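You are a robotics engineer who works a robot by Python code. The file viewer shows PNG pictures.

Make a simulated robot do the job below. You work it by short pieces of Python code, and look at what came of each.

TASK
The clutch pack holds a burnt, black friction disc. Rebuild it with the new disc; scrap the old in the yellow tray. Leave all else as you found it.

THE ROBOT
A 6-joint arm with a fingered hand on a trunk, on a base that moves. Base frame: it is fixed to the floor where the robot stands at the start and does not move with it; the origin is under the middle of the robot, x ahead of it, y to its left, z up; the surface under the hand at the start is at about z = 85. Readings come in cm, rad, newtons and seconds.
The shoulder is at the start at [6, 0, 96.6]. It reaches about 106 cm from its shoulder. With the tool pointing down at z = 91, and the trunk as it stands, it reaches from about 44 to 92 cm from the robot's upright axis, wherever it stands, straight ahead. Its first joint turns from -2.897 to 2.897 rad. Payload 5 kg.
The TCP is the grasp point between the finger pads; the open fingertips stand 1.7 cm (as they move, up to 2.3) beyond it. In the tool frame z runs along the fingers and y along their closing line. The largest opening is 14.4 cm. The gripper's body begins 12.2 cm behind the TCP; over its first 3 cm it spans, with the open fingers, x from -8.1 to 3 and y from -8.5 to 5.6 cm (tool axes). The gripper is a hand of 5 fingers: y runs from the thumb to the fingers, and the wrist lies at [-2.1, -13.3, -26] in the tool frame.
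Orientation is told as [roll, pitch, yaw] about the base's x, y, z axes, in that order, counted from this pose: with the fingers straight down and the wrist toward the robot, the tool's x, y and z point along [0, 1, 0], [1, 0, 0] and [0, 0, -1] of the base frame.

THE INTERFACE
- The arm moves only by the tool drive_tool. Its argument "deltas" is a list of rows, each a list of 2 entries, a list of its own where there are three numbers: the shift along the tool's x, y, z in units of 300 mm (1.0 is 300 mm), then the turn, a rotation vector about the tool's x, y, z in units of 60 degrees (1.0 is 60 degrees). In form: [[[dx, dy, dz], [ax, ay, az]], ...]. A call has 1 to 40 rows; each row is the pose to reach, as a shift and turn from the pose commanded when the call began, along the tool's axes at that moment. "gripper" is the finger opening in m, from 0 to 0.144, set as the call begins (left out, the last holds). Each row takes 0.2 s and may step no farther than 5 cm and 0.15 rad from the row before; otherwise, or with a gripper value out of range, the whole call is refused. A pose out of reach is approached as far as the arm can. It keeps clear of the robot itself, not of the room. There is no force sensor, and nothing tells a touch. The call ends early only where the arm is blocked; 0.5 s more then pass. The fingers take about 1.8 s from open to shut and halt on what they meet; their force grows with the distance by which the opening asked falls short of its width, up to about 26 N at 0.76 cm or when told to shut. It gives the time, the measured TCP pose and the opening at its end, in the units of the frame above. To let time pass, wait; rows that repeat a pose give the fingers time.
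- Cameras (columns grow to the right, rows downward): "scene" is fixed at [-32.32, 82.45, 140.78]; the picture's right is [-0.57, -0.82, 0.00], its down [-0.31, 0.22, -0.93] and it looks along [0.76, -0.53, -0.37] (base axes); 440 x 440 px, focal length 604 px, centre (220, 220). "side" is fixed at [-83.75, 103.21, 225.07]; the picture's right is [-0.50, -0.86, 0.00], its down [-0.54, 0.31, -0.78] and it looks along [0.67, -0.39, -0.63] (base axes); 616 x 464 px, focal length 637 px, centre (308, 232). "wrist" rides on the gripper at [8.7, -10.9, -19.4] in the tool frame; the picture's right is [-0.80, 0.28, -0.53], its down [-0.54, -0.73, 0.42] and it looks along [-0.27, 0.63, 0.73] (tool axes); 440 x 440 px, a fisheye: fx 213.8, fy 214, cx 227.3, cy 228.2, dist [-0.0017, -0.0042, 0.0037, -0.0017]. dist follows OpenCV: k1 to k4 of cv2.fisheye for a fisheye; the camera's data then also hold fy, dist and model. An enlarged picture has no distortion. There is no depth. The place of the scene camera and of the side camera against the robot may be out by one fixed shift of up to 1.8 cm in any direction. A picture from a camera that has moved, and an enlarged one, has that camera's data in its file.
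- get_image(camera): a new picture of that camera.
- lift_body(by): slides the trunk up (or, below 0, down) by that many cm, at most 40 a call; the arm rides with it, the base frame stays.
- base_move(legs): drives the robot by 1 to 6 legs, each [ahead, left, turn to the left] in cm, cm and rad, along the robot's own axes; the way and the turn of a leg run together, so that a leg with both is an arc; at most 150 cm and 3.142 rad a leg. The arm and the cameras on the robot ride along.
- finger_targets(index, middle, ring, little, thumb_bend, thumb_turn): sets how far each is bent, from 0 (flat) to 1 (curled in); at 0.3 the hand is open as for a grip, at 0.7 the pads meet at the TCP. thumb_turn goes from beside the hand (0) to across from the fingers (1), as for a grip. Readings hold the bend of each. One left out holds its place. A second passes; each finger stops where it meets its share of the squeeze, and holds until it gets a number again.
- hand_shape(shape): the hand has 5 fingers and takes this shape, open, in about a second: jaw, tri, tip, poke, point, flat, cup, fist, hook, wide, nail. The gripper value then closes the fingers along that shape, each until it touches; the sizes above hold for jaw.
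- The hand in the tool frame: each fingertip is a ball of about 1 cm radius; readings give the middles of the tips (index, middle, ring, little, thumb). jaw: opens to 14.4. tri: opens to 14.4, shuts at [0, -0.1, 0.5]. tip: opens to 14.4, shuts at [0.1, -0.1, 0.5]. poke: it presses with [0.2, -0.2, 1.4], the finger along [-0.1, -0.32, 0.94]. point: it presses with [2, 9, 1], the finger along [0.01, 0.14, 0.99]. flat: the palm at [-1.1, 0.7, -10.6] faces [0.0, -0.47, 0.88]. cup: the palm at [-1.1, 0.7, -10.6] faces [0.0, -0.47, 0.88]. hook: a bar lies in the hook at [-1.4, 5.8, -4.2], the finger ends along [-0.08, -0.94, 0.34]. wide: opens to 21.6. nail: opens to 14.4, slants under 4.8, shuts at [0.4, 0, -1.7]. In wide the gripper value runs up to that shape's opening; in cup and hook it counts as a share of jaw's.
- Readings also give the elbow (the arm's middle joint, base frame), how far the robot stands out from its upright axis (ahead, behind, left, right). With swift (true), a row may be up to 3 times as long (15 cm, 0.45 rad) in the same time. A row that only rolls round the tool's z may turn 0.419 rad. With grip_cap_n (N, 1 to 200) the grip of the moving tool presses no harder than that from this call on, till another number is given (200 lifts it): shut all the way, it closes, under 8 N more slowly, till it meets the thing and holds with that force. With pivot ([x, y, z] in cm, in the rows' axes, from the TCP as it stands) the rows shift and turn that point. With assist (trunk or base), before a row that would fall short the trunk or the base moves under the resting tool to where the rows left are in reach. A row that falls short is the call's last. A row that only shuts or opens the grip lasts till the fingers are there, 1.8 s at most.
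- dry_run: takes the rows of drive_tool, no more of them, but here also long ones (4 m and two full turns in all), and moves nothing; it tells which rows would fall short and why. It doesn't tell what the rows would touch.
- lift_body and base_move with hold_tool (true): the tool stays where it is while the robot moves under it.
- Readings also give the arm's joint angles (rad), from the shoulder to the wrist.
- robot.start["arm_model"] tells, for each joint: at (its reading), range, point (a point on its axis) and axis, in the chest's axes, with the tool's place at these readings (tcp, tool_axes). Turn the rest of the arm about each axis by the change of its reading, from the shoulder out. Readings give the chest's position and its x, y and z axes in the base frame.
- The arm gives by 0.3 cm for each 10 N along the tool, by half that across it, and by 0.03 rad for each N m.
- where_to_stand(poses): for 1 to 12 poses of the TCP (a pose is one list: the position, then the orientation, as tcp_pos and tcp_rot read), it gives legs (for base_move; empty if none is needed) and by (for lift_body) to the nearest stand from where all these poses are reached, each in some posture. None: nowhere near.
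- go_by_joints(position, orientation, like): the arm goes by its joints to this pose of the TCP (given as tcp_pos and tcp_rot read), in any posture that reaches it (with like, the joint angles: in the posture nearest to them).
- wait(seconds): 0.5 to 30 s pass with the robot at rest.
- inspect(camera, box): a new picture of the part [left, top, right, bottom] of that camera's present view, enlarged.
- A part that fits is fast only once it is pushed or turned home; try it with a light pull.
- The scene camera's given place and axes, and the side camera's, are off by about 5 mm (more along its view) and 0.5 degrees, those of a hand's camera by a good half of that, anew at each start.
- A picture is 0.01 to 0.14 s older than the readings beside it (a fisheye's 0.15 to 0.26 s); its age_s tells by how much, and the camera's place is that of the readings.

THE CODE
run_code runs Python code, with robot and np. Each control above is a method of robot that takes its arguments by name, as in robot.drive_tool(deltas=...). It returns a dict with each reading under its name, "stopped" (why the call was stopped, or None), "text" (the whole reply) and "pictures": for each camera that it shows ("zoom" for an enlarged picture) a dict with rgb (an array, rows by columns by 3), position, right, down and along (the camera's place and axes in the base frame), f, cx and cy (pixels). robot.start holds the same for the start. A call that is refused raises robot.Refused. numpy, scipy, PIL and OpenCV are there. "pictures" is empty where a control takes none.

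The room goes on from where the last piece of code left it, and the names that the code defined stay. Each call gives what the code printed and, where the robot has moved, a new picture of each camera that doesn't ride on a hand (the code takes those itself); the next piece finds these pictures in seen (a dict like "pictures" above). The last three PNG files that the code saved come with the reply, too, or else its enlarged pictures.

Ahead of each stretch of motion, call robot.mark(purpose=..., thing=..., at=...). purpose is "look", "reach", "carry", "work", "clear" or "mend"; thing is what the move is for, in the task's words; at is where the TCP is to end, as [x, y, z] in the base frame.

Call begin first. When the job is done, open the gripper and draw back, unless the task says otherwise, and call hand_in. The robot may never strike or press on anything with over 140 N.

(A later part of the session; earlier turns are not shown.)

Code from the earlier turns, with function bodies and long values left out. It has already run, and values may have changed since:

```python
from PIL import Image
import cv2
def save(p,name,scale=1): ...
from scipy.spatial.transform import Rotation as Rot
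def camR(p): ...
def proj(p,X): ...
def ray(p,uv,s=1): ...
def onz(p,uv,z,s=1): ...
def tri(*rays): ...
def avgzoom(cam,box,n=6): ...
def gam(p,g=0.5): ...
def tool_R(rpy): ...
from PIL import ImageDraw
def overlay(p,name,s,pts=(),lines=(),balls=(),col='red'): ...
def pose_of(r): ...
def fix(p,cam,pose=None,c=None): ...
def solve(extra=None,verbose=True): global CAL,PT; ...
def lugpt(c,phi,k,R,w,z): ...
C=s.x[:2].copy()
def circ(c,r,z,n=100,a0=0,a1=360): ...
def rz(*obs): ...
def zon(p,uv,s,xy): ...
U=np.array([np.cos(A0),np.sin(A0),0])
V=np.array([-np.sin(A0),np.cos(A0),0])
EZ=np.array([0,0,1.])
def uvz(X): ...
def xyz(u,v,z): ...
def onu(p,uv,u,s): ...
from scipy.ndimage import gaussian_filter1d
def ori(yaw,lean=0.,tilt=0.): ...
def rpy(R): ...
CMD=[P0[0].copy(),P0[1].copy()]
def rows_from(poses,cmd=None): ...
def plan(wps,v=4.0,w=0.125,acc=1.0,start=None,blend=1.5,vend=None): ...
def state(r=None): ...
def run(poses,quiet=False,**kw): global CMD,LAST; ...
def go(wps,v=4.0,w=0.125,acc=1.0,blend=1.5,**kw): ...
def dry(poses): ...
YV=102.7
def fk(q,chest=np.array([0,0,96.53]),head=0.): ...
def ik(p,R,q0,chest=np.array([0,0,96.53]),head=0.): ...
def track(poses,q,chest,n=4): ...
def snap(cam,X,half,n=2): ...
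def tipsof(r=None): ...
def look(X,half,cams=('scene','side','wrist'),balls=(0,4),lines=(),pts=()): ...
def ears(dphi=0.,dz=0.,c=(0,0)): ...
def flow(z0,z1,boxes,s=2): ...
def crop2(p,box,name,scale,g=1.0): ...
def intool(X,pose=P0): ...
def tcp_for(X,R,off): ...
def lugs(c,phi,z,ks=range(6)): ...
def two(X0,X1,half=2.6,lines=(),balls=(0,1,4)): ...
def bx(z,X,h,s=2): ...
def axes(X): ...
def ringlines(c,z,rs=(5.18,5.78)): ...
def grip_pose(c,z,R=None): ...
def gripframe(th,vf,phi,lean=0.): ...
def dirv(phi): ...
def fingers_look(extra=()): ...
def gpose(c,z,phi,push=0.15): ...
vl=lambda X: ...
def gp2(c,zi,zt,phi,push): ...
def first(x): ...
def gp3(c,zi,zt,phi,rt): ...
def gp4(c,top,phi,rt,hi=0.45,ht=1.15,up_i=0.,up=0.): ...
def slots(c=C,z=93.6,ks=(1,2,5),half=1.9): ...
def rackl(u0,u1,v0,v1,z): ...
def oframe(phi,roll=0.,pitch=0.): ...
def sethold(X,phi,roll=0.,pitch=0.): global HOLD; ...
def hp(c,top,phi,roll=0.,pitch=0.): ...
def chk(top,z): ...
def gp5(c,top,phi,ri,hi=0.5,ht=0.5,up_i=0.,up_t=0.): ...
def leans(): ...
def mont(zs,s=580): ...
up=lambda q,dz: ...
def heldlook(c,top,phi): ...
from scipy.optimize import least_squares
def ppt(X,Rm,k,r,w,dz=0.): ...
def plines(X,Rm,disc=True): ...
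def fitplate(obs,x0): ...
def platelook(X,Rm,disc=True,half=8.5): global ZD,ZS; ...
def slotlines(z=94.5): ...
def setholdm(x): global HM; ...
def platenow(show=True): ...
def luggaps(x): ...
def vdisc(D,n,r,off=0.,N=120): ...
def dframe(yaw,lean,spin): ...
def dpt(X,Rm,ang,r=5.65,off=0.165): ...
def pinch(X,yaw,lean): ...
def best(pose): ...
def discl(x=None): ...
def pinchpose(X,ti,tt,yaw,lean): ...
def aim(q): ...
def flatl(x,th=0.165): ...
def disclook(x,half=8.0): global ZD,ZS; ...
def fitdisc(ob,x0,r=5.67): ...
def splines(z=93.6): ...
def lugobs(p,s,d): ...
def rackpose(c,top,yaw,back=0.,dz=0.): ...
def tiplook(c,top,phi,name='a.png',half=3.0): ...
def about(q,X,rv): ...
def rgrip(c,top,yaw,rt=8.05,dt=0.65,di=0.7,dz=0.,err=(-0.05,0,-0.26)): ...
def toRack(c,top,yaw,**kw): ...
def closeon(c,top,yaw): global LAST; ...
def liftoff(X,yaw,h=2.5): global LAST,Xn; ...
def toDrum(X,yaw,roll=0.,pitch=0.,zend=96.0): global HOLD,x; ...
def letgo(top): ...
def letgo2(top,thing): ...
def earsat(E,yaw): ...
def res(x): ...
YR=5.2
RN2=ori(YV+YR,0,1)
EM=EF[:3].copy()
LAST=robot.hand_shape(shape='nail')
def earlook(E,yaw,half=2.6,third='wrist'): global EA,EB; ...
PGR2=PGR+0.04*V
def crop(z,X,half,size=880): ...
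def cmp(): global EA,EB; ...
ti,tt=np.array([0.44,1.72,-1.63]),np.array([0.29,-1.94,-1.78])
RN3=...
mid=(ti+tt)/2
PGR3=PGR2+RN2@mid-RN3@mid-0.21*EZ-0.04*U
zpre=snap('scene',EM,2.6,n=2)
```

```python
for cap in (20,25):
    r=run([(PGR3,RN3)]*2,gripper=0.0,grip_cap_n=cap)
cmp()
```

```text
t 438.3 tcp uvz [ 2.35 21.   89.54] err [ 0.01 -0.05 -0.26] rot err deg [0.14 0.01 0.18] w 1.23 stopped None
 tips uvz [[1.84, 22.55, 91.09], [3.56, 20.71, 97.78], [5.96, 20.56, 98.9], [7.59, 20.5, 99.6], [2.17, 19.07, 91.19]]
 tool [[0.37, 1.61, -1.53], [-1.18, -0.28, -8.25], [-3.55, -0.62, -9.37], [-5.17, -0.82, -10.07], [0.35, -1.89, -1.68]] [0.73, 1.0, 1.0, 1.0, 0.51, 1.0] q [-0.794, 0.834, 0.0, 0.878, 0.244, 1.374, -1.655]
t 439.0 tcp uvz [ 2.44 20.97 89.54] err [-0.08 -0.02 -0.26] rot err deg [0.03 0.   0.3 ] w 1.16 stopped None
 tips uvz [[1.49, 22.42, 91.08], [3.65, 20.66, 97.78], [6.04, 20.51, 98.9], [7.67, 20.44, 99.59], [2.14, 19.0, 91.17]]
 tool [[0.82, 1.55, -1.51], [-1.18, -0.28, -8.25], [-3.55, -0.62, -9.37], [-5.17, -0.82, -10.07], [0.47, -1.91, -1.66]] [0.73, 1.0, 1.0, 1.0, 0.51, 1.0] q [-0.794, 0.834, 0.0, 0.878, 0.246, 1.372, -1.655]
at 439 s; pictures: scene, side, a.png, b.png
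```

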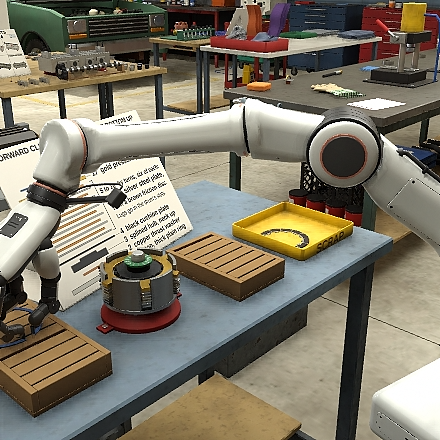

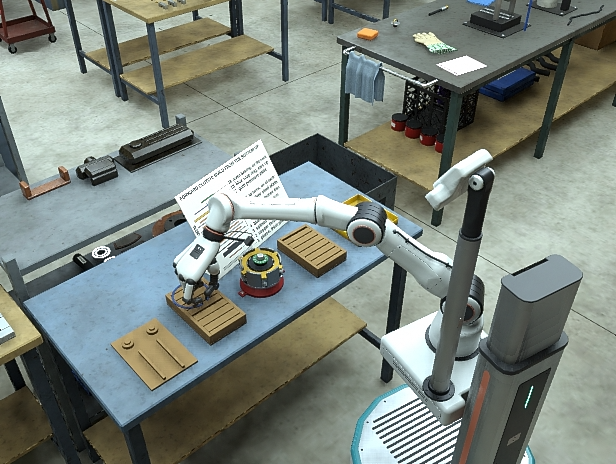

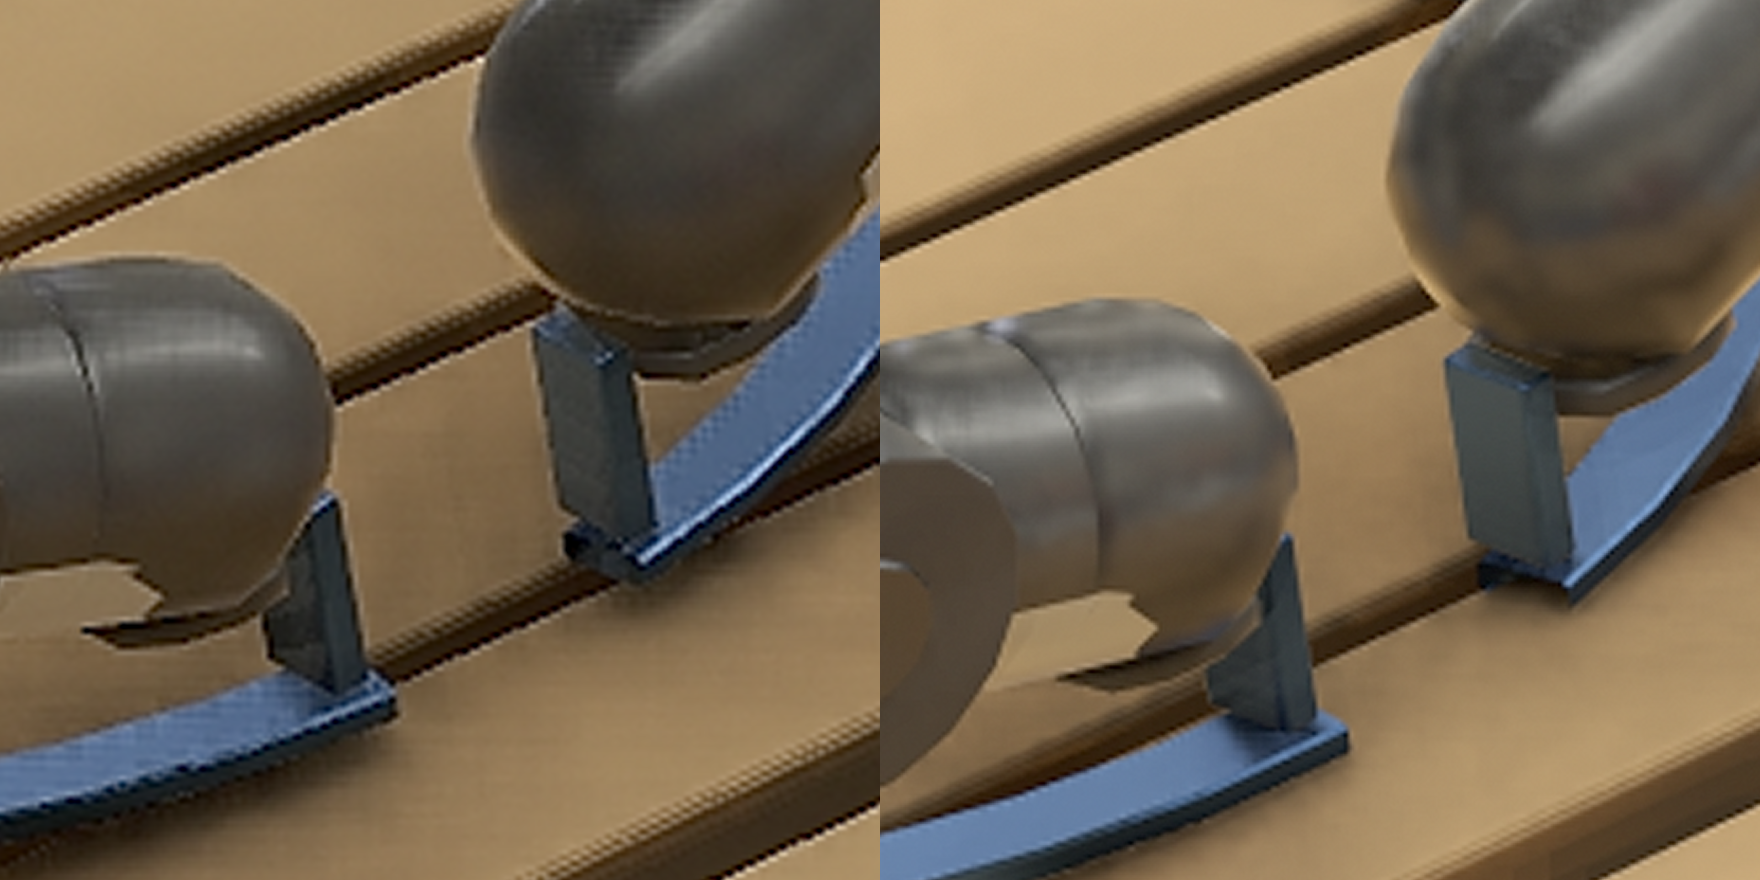

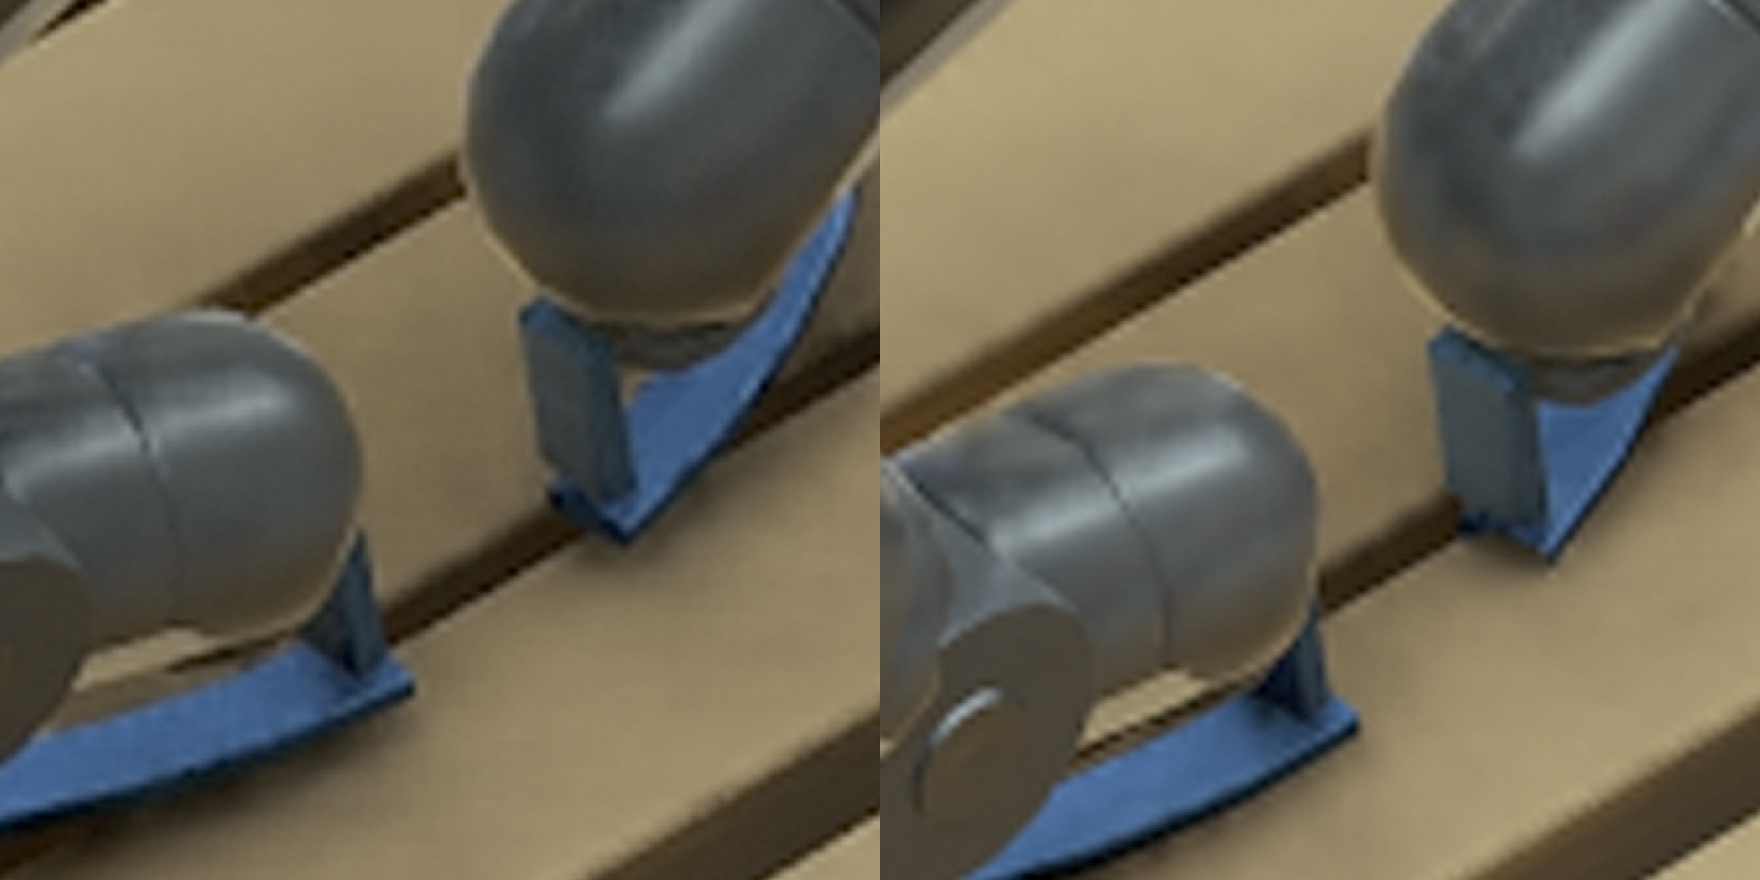

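```python
robot.mark(purpose='carry',thing='snap ring',at=xyz(-4.9,-0.2,94.3).tolist())
r=go([(PGR3+2.0*EZ,RN3)],v=0.7,acc=0.4,gripper=0.0,grip_cap_n=18)
Xc=xyz(7.1,21.6,91.0)
RA=snap('scene',Xc,8,n=3); RB=snap('side',Xc,8,n=3); RW=snap('wrist',Xc,9,n=2)
overlay(gam(RA,0.7),'a.png',2); overlay(gam(RB,0.7),'b.png',1.6); overlay(gam(RW,0.7),'c.png',2)
```

```text
t 440.3 tcp uvz [ 2.31 20.84 91.27] err [0.05 0.11 0.01] rot err deg [0.14 0.01 0.3 ] w 1.12 stopped None
 tips uvz [[1.68, 22.39, 92.77], [3.53, 20.54, 99.51], [5.92, 20.39, 100.63], [7.55, 20.32, 101.33], [2.01, 18.87, 92.9]]
 tool [[0.5, 1.62, -1.48], [-1.18, -0.28, -8.25], [-3.55, -0.62, -9.37], [-5.17, -0.82, -10.07], [0.47, -1.91, -1.66]] [0.73, 1.0, 1.0, 1.0, 0.51, 1.0] q [-0.794, 0.827, 0.0, 0.845, 0.22, 1.414, -1.642]
at 440 s; pictures: scene, side, a.png, b.png, c.png
```

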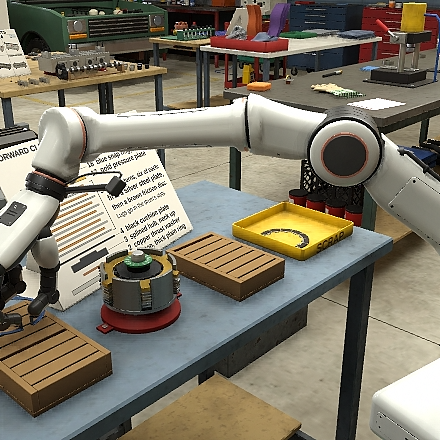

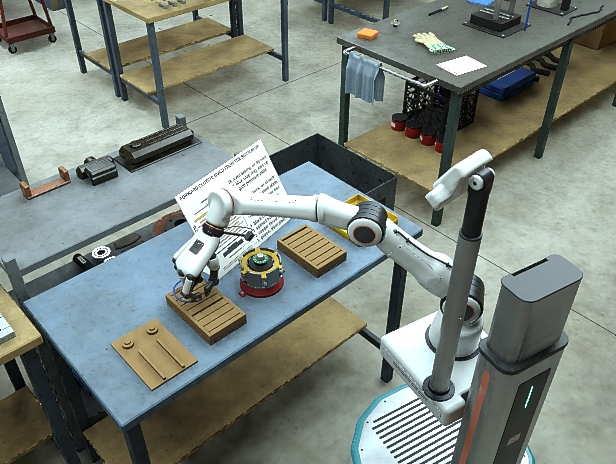

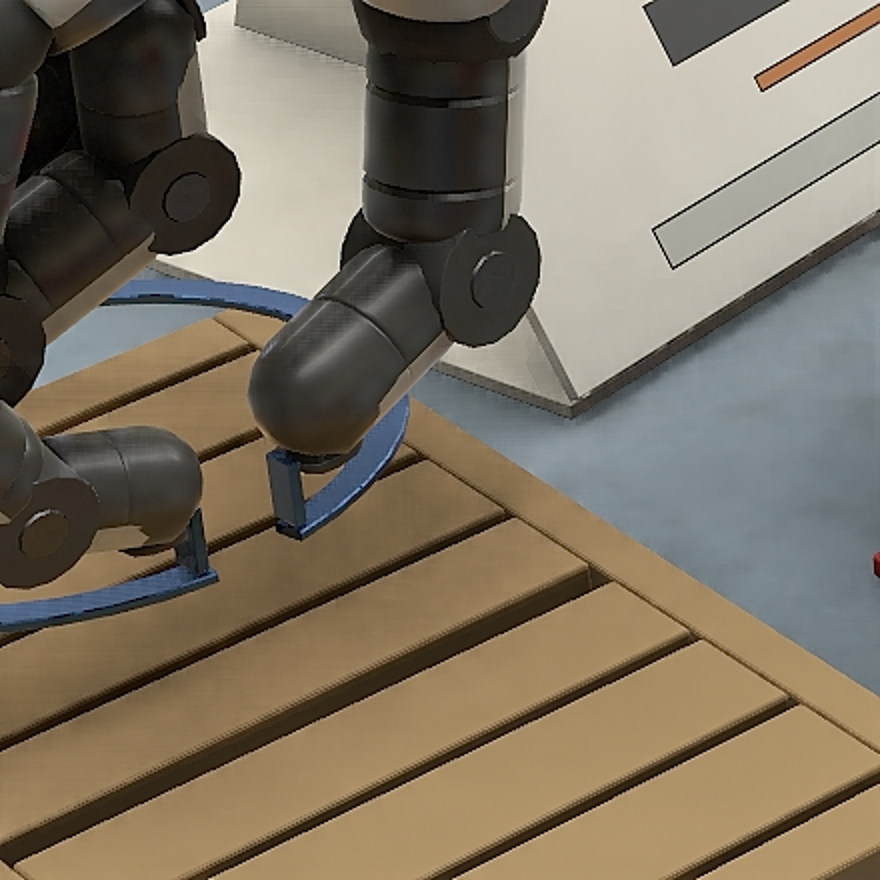

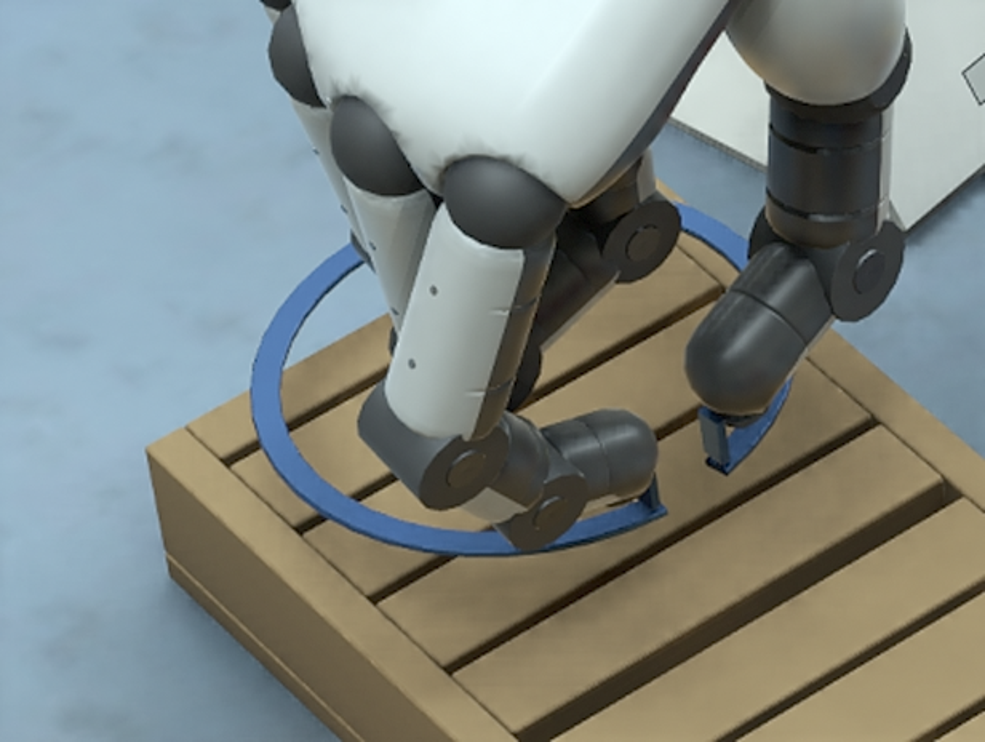

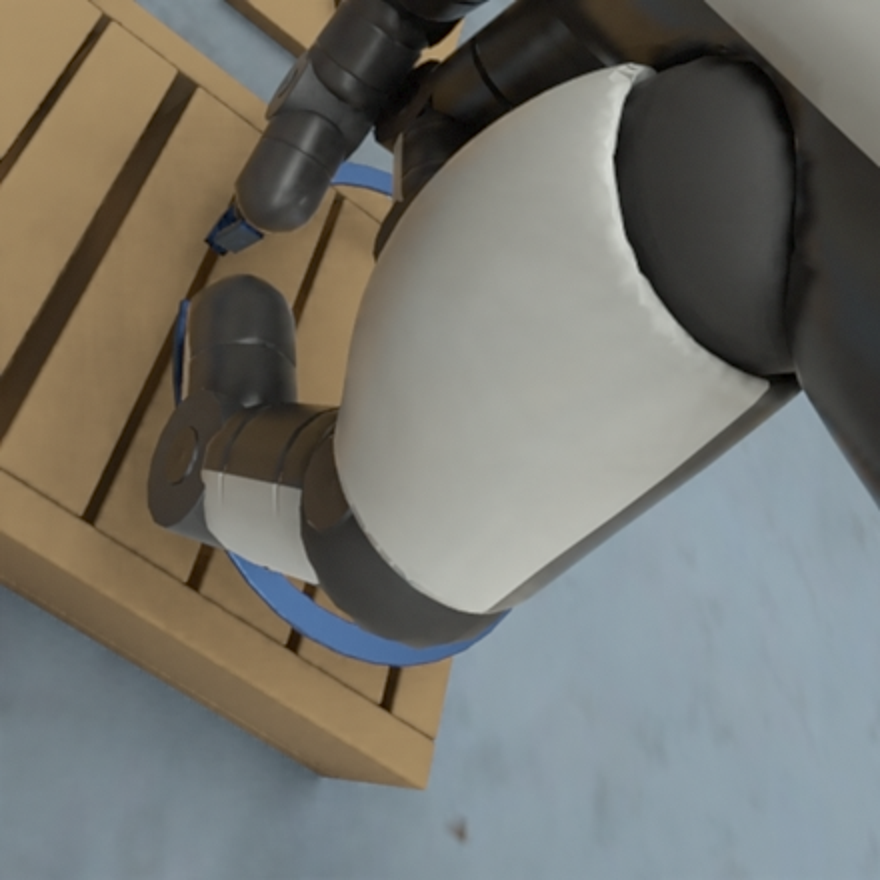

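```python
from scipy.ndimage import map_coordinates
def blue(z):
    a=cv2.GaussianBlur(z['rgb'].astype(np.float32),(0,0),0.7); return (a[...,2]-a[...,0])/(a[...,2]+a[...,0]+12)
TH=0.15
def ringR(x): return Rot.from_rotvec(np.radians(x[3])*U+np.radians(x[4])*V).as_matrix()
def ringpts(x,a,r,dz=0.):
    a=np.radians(a); L=r*(np.cos(a)[:,None]*U+np.sin(a)[:,None]*V)+dz*EZ
    return xyz(*x[:3])+L@ringR(x).T
def ringsil(z,x,a,ri=5.18,ro=5.78):
    m=proj(z,ringpts(x,a,5.48,-TH/2)); t=proj(z,ringpts(x,a+0.5,5.48,-TH/2))-proj(z,ringpts(x,a-0.5,5.48,-TH/2)); t/=np.linalg.norm(t,axis=1)[:,None]; n=np.c_[-t[:,1],t[:,0]]
    d=np.array([np.sum((proj(z,ringpts(x,a,r,dz))-m)*n,1) for r in (ri,ro) for dz in (0,-TH)])
    return m,n,d.min(0),d.max(0)
def ringobs(z,x,thr,win=1.0,tol=0.3):
    B=blue(z); a=np.arange(-160,161,3.); m,n,lo,hi=ringsil(z,x,a); sc=z['f']/np.linalg.norm(xyz(*x[:3])-z['position']); s=np.arange(-win*sc,win*sc,0.25); out=[]
    for i in range(len(a)):
        P=m[i]+s[:,None]*n[i]
        if P.min()<1 or P[:,0].max()>B.shape[1]-2 or P[:,1].max()>B.shape[0]-2: continue
        b=map_coordinates(B,[P[:,1]-0.5,P[:,0]-0.5],order=1)>thr; e=np.flatnonzero(np.diff(b.astype(int)))
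        if b[0] or b[-1] or len(e)!=2: continue
        w=s[e[1]]-s[e[0]]
        if abs(w/(hi[i]-lo[i])-1)<tol: out.append((a[i],*(m[i]+n[i]*(s[e[1]]+s[e[0]]+0.25)/2),w/sc,(hi[i]-lo[i])/sc))
    return np.array(out).reshape(-1,5),sc
def fitring(zs,x0,thrs,its=4,win=1.0,tol=0.3,free=(0,1,2,3,4),verbose=True):
    x=np.array(x0,float); free=list(free)
    for it in range(its):
        O=[ringobs(z,x,t,win,tol) for z,t in zip(zs,thrs)]
        def res(y):
            xx=x.copy(); xx[free]=y; out=[]
            for z,(o,sc) in zip(zs,O):
                if len(o)==0: continue
                m,n,lo,hi=ringsil(z,xx,o[:,0]); out.append((np.sum((o[:,1:3]-m)*n,1)-(lo+hi)/2)/sc)
            return np.concatenate(out)
        s=least_squares(res,x[free],loss='soft_l1',f_scale=0.02); x[free]=s.x
    if verbose: print('ring u,v,top,rotU,rotV',np.round(x,3),'n',[len(o) for o,_ in O],'rms',np.round(np.sqrt(np.mean(s.fun**2)),3),'width obs/pred',[np.round(np.median(o[:,3]/o[:,4]),2) if len(o) else None for o,_ in O])
    return x,O
def ringshow(zs,x,O=None,extra=()):
    a=np.linspace(-170,170,120)
    for j,(z,nm) in enumerate(zip(zs,'abc')):
        s=1.6 if z['cam']=='side' else 2
        overlay(gam(z,0.7),nm+'.png',s,lines=[ringpts(x,a,5.18),ringpts(x,a,5.78)]+list(extra))
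        if O:
            im=Image.open(nm+'.png'); d=ImageDraw.Draw(im)
            for o in O[j][0]: d.ellipse([o[1]*s-1.5,o[2]*s-1.5,o[1]*s+1.5,o[2]*s+1.5],fill='yellow')
            im.save(nm+'.png')
for z in (RA,RB,RW):
    B=blue(z); print(z['cam'],np.percentile(B,[50,90,97,98,99,99.7]).round(2))
xr,O=fitring([RA,RB,RW],[7.0,21.4,90.75,0,0],[0.3,0.33,0.27],tol=0.4)
ringshow([RA,RB,RW],xr,O)
```

```text
scene [-0.14  0.08  0.1   0.1   0.3   0.32]
side [0.03 0.18 0.2  0.41 0.45 0.47]
wrist [-0.03  0.12  0.12  0.12  0.22  0.42]
ring u,v,top,rotU,rotV [ 7.17 20.95 90.65 -0.05  0.74] n [6, 54, 19] rms 0.061 width obs/pred [np.float64(0.63), np.float64(0.88), np.float64(0.84)]
at 440 s; pictures: a.png, b.png, c.png
```

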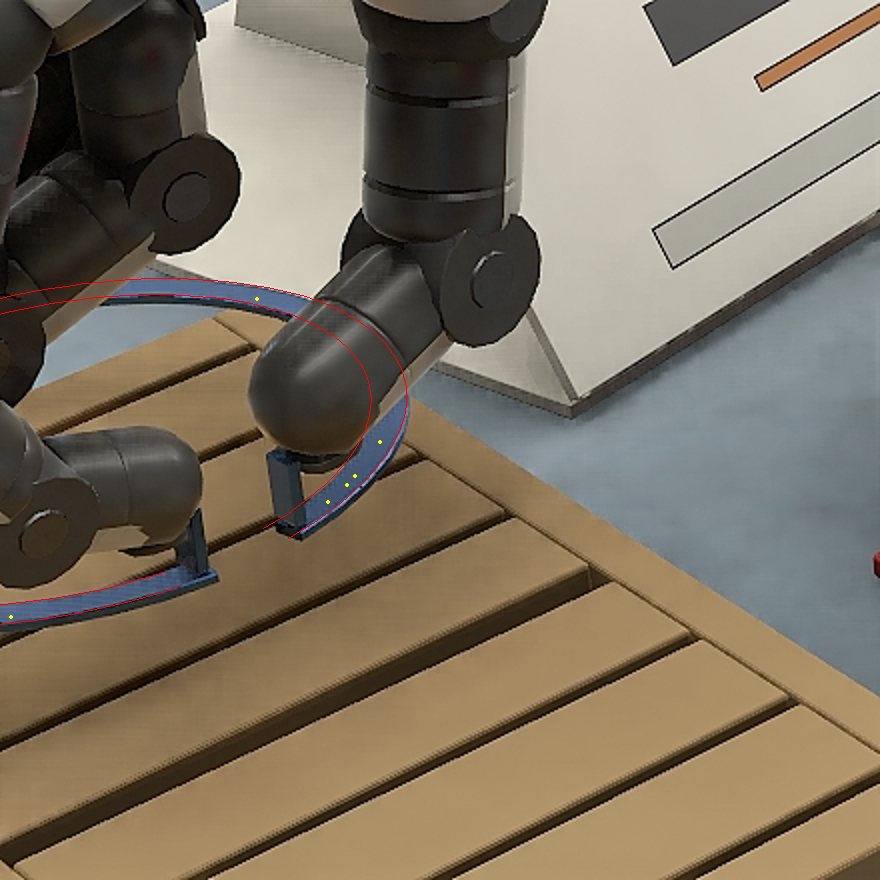

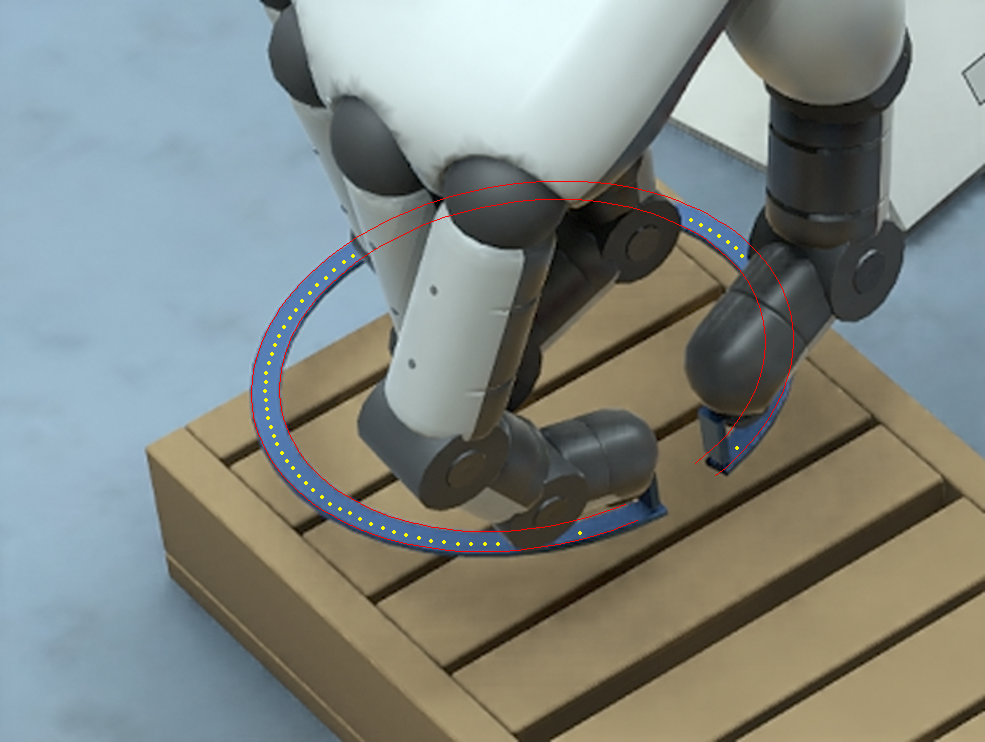

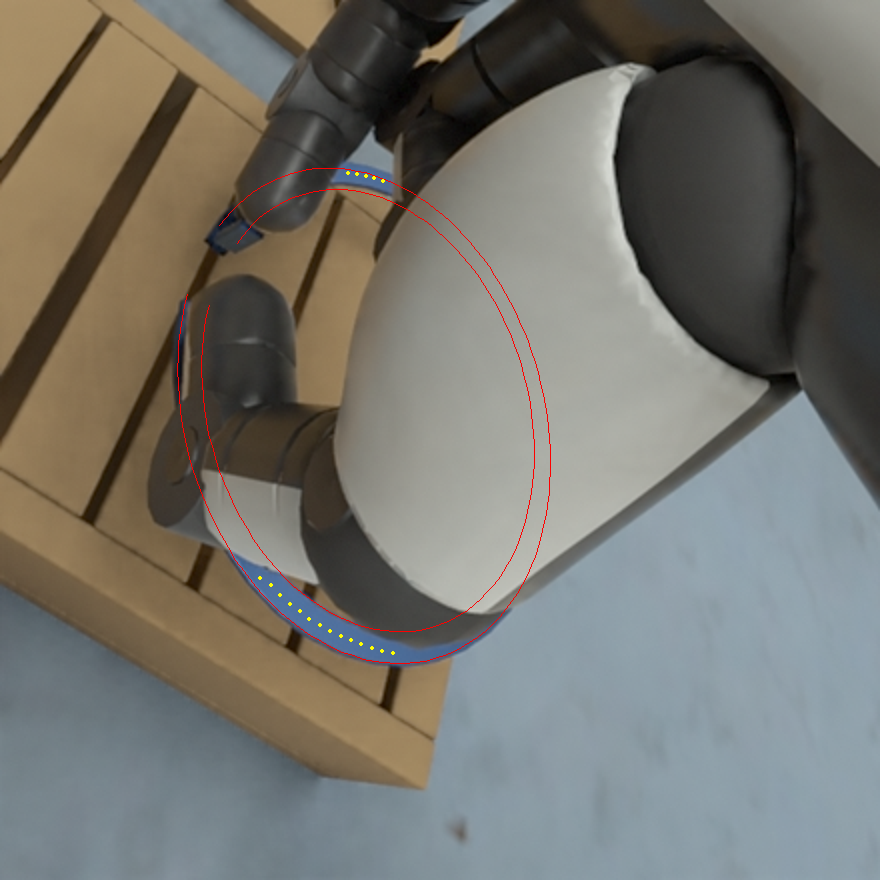

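```python
p,R=pose_of(LAST); offR=R.T@(xyz(*xr[:3])-p); nR=R.T@ringR(xr)
RN4=ori(YV+1.5,0,-1)
def rp(u,v,top,R): return xyz(u,v,top)-R@offR
corr=np.array(0.05*U-0.1*EZ)
wps=[(rp(6.0,19.5,99.2,RN3),RN3,3.0),(rp(0,1.0,99.4,RN4),RN4,3.5),(rp(0,0,97.5,RN4)+corr,RN4,1.5),(rp(0,0,95.35,RN4)+corr,RN4,1.0)]
P=plan(wps,3.0,0.1,0.6,blend=1.0)
for q in P: print(uvz(q[0]+q[1]@offR))
```

```text
[ 7.16 21.02 91.02]
[ 7.03 20.86 91.91]
[ 6.83 20.6  93.31]
[ 6.56 20.24 95.24]
[ 6.21 19.78 97.68]
[ 5.58 18.2  99.19]
[ 4.56 15.07 99.25]
[ 3.53 11.88 99.28]
[ 2.5   8.69 99.32]
[ 1.56  5.81 99.35]
[ 0.8   3.45 99.37]
[ 0.24  1.67 99.28]
[ 0.05  0.68 98.58]
[ 0.04  0.19 97.49]
[ 0.05  0.04 96.58]
[ 0.05  0.   95.7 ]
[ 0.05  0.   95.25]
at 440 s; pictures: none, as the robot has not moved
```

```python
r=run(P)
p,R=pose_of(LAST); x0=np.r_[uvz(p+R@offR),0,0.5]; print(x0)
Xc=xyz(0,0,95)
RA=snap('scene',Xc,7.5,n=3); RB=snap('side',Xc,7.5,n=3); RW=snap('wrist',Xc,9,n=2)
TH=0.0
xr,O=fitring([RA,RB,RW],x0,[0.24,0.33,0.27],tol=0.45)
ringshow([RA,RB,RW],xr,O,extra=[])
```

```text
t 444.0 tcp uvz [-4.79  0.14 95.86] err [-0.01  0.04  0.01] rot err deg [-0.03  0.06  0.04] w 1.11 stopped None
 tips uvz [[-5.34, 1.72, 97.37], [-3.61, -0.26, 104.1], [-1.23, -0.55, 105.22], [0.39, -0.72, 105.92], [-5.21, -1.81, 97.48]]
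 tool [[0.5, 1.62, -1.48], [-1.18, -0.28, -8.25], [-3.55, -0.62, -9.37], [-5.17, -0.82, -10.07], [0.47, -1.91, -1.66]] [0.73, 1.0, 1.0, 1.0, 0.51, 1.0] q [-0.545, 0.265, 0.0, 1.593, 0.309, 1.372, -1.909]
[ 0.06 -0.04 95.24  0.    0.5 ]
ring u,v,top,rotU,rotV [-0.03 -0.23 95.    0.64  3.29] n [51, 60, 24] rms 0.046 width obs/pred [np.float64(0.98), np.float64(1.06), np.float64(0.9)]
at 444 s; pictures: scene, side, a.png, b.png, c.png
```

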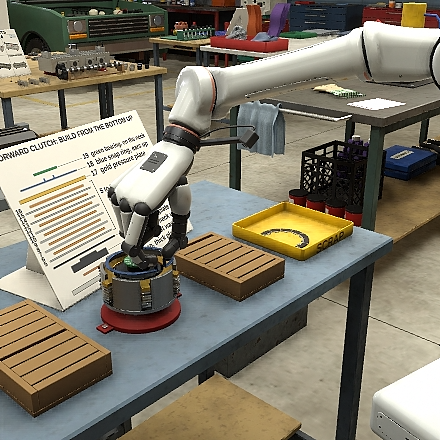

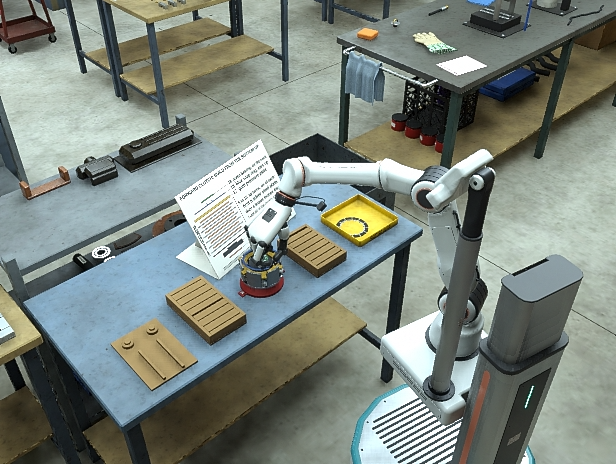

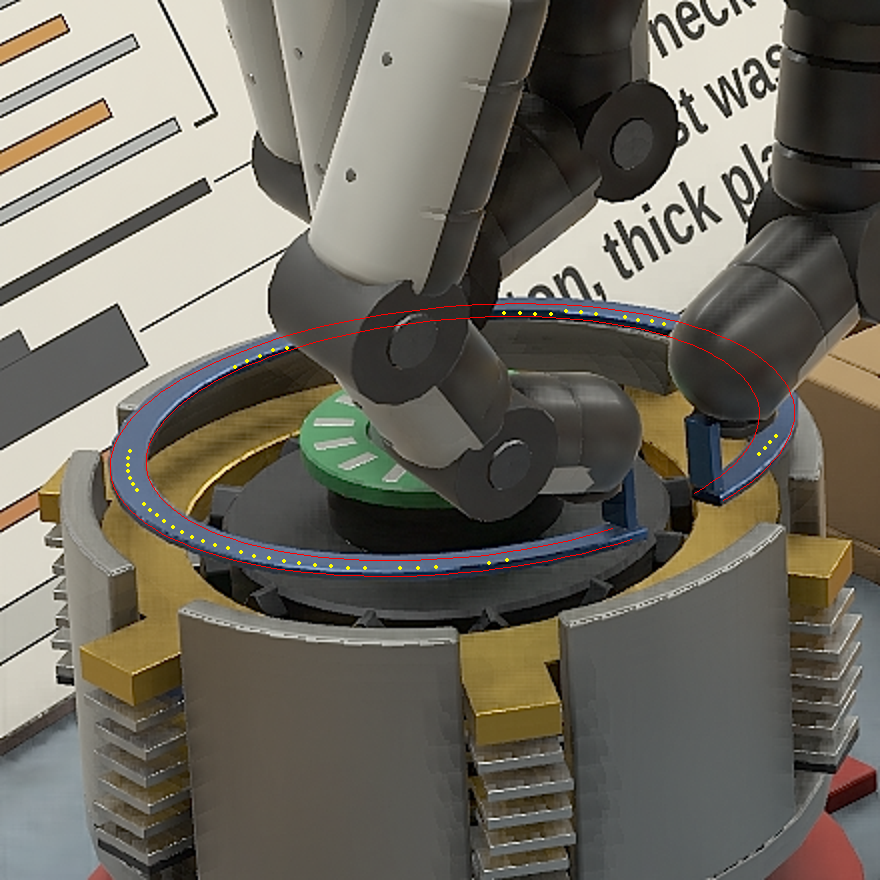

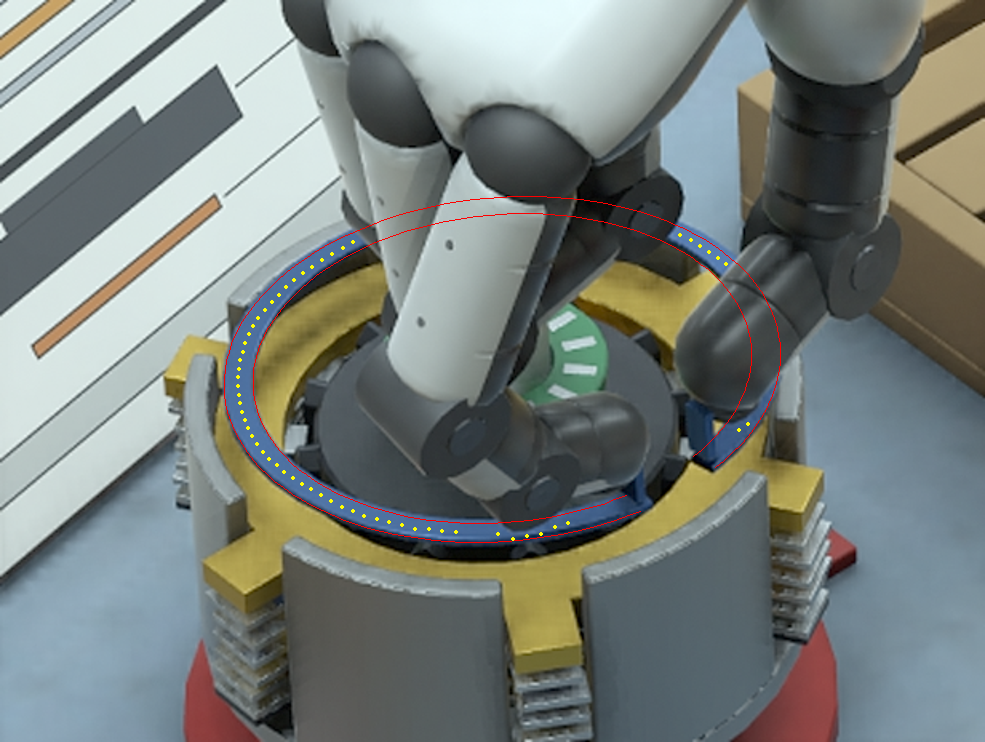

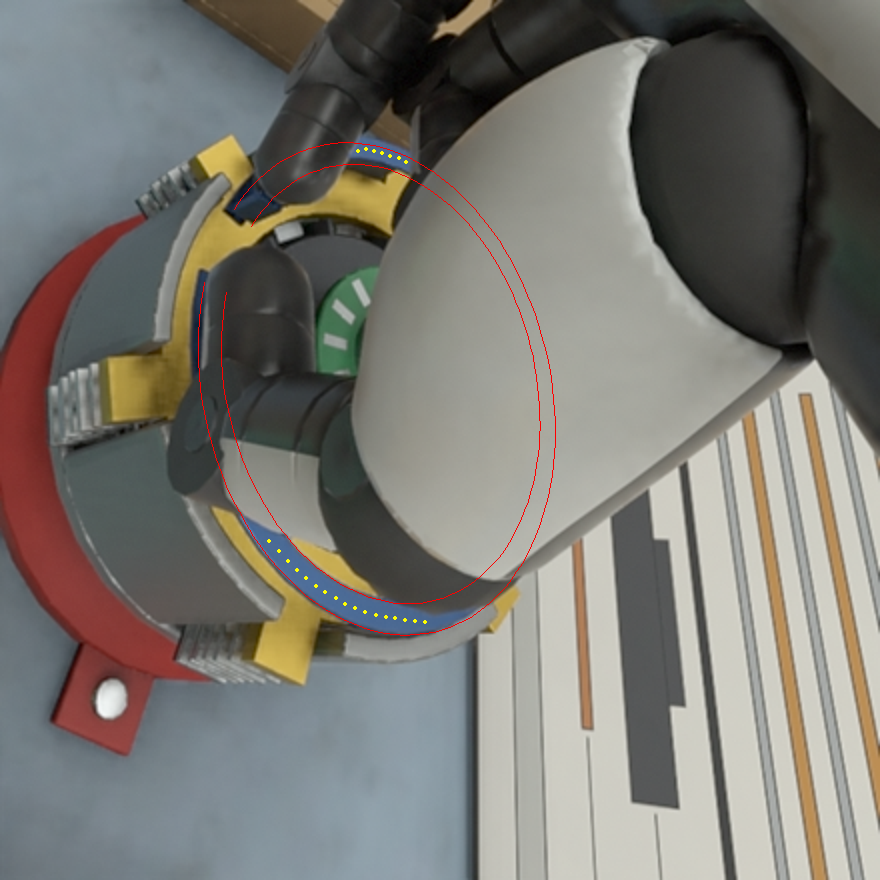

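```python
def edgeobs(z,x,thr,win=0.16,ri=5.18,ro=5.78):
    A=cv2.GaussianBlur(z['rgb'].astype(np.float32),(0,0),0.6); B=blue(z); sc=z['f']/np.linalg.norm(xyz(*x[:3])-z['position']); out=[]
    a=np.arange(-158,159,2.)
    for r,sg in ((ro,1),(ri,-1)):
        X=ringpts(x,a,r); rad=(ringpts(x,a,r+sg*0.1)-X)/0.1; vw=X-z['position']; vw/=np.linalg.norm(vw,axis=1)[:,None]
        ok=np.sum(rad*vw,1)>-0.08
        m=proj(z,X); t=proj(z,ringpts(x,a+0.5,r))-proj(z,ringpts(x,a-0.5,r)); t/=np.linalg.norm(t,axis=1)[:,None]; n=np.c_[-t[:,1],t[:,0]]
        n*=np.sign(np.sum((proj(z,X+0.1*rad)-m)*n,1))[:,None]
        s=np.arange(-win*sc-3,win*sc+3,0.2)
        for i in np.flatnonzero(ok):
            P=m[i]+s[:,None]*n[i]
            if P.min()<1 or P[:,0].max()>B.shape[1]-2 or P[:,1].max()>B.shape[0]-2: continue
            b=map_coordinates(B,[P[:,1]-0.5,P[:,0]-0.5],order=1); k=np.flatnonzero(b>thr)
            if len(k)<5 or k[-1]>len(s)-12: continue
            c=np.array([map_coordinates(A[...,j],[P[:,1]-0.5,P[:,0]-0.5],order=1) for j in range(3)]).T
            g=gaussian_filter1d(np.linalg.norm(np.gradient(c,axis=0),axis=1),3); lo=max(0,k[-1]-10); j=lo+np.argmax(g[lo:k[-1]+11])
            if g[j]<1.0: continue
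            out.append((a[i],r,*(m[i]+s[j]*n[i]),*n[i]))
    return np.array(out).reshape(-1,6),sc
def fitedge(zs,x0,thrs,its=4,free=(0,1,2,3,4),wts=None,dr=False):
    x=np.r_[np.array(x0,float)[:5],0,0]; free=list(free)+([5,6] if dr else []); wts=wts or [1]*len(zs)
    for it in range(its):
        O=[edgeobs(z,x,t) for z,t in zip(zs,thrs)]
        def res(y):
            xx=x.copy(); xx[free]=y; out=[]
            for z,(o,sc),w in zip(zs,O,wts):
                for r,d in ((5.18,xx[5]),(5.78,xx[6])):
                    q=o[o[:,1]==r]
                    if len(q): out.append(w*np.sum((q[:,2:4]-proj(z,ringpts(xx,q[:,0],r+d)))*q[:,4:6],1)/sc)
            return np.concatenate(out)
        s=least_squares(res,x[free],loss='cauchy',f_scale=0.02); x[free]=s.x
    print([z['cam'] for z in zs],'ring',np.round(x,3),'n',[len(o) for o,_ in O],'mad',np.round(np.median(abs(s.fun)),3))
    return x,[(o[:,[0,2,3]],sc) for o,sc in O]
xe,O=fitedge([RA,RB],xr,[0.22,0.3])
fitedge([RA,RB],xr,[0.22,0.3],dr=True)
fitedge([RA],xe,[0.22],free=(0,1,3,4)); fitedge([RB],xe,[0.3],free=(0,1,3,4))
x3,O3=fitedge([RA,RB,RW],xe,[0.22,0.3,0.27])
ringshow([RA,RB,RW],xe,O+[O3[2]],extra=[circ(C,5.87,94.5),circ(C,6.43,94.5)])
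```

```text
['scene', 'side'] ring [-0.02 -0.22 95.11  0.26  3.47  0.    0.  ] n [119, 97] mad 0.007
['scene', 'side'] ring [-0.05 -0.25 95.11  0.47  3.58  0.03  0.04] n [120, 97] mad 0.006
['scene'] ring [-0.02 -0.22 95.11  0.26  3.48  0.    0.  ] n [119] mad 0.005
['side'] ring [-0.02 -0.23 95.11  0.22  3.36  0.    0.  ] n [97] mad 0.007
['scene', 'side', 'wrist'] ring [-0.02 -0.23 95.11  0.28  3.46  0.    0.  ] n [119, 97, 48] mad 0.009
at 444 s; pictures: a.png, b.png, c.png
```

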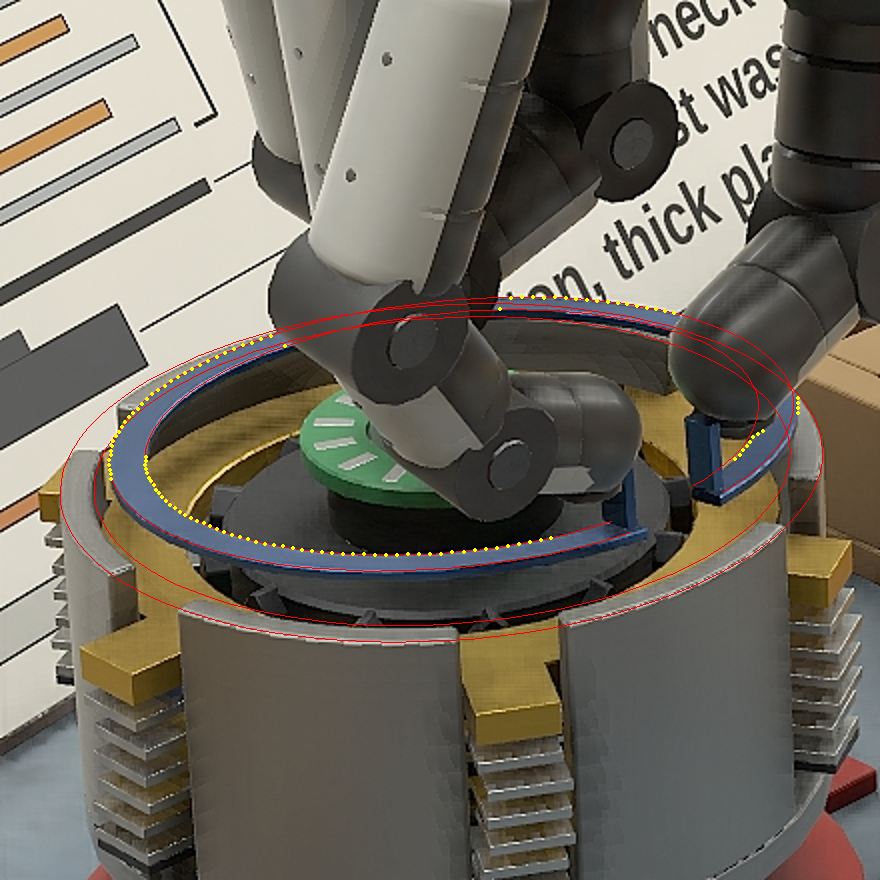

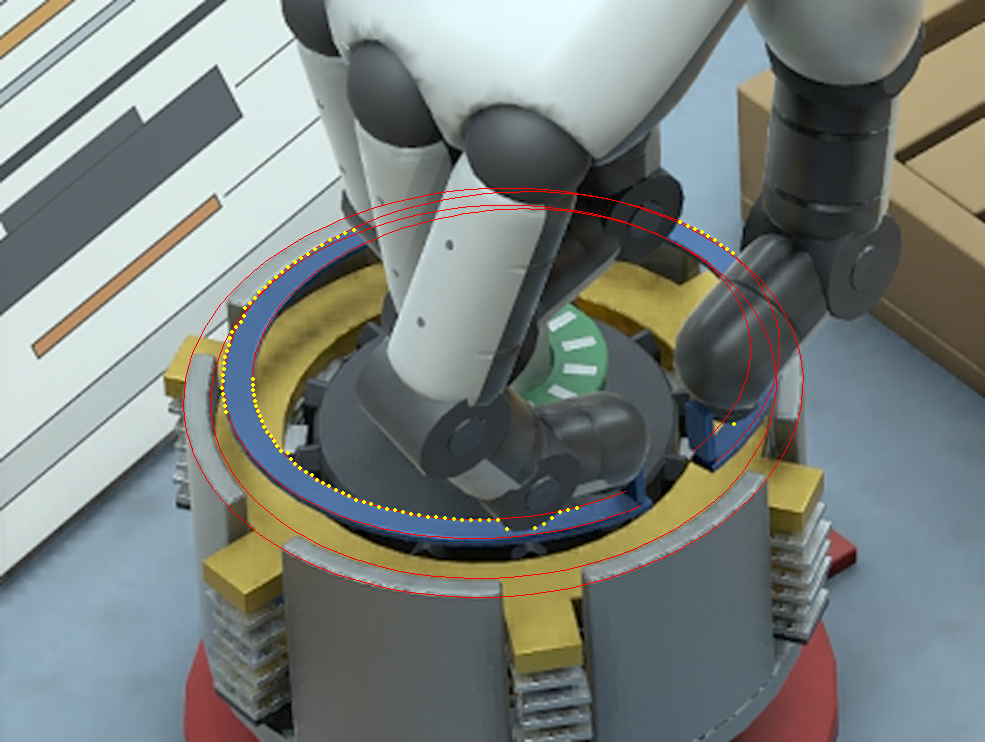

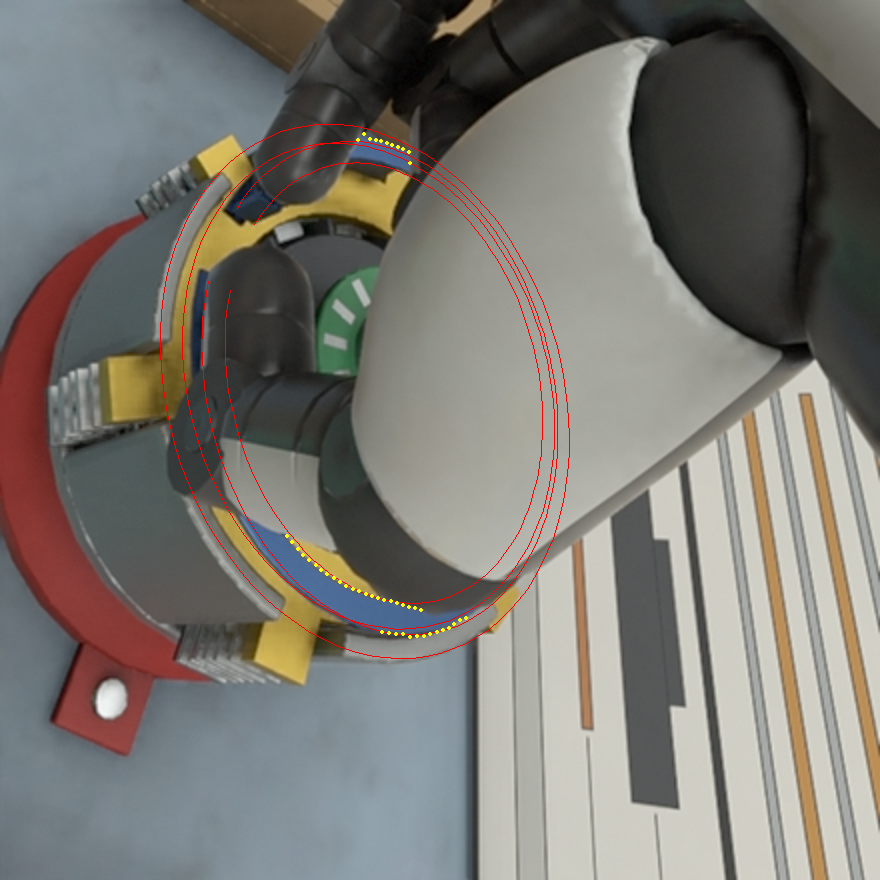

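```python
names=[k for k,v in globals().items() if isinstance(v,dict) and 'rgb' in v and 'position' in v]
print(names)
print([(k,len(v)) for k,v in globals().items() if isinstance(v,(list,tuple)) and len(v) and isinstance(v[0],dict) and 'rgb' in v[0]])
for nm in ('N3','N4','N5'):
    zz=globals()[nm]; print(nm,[(z.get('cam'),z['rgb'].shape,round(z['f'])) for z in zz])
```

```text
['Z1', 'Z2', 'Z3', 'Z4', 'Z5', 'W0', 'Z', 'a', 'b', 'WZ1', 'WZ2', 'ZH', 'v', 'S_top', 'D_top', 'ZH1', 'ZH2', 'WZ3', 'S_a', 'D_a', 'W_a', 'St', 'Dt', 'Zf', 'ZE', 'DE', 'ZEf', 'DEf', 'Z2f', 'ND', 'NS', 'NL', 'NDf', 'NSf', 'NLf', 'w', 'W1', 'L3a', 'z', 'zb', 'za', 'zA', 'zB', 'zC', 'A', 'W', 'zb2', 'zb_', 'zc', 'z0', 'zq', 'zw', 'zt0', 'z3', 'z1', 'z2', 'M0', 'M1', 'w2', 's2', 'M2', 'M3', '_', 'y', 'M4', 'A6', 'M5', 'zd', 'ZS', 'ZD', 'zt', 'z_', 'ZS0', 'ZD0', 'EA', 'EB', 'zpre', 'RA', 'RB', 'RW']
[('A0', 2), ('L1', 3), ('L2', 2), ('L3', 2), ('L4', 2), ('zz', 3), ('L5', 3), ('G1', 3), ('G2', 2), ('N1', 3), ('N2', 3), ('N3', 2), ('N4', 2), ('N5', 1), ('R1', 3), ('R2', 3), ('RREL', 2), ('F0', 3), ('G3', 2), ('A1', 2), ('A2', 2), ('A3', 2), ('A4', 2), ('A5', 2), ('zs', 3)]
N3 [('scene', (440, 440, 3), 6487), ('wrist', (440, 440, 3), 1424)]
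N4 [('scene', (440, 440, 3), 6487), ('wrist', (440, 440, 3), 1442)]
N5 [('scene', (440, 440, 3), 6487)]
at 444 s; pictures: none, as the robot has not moved
```

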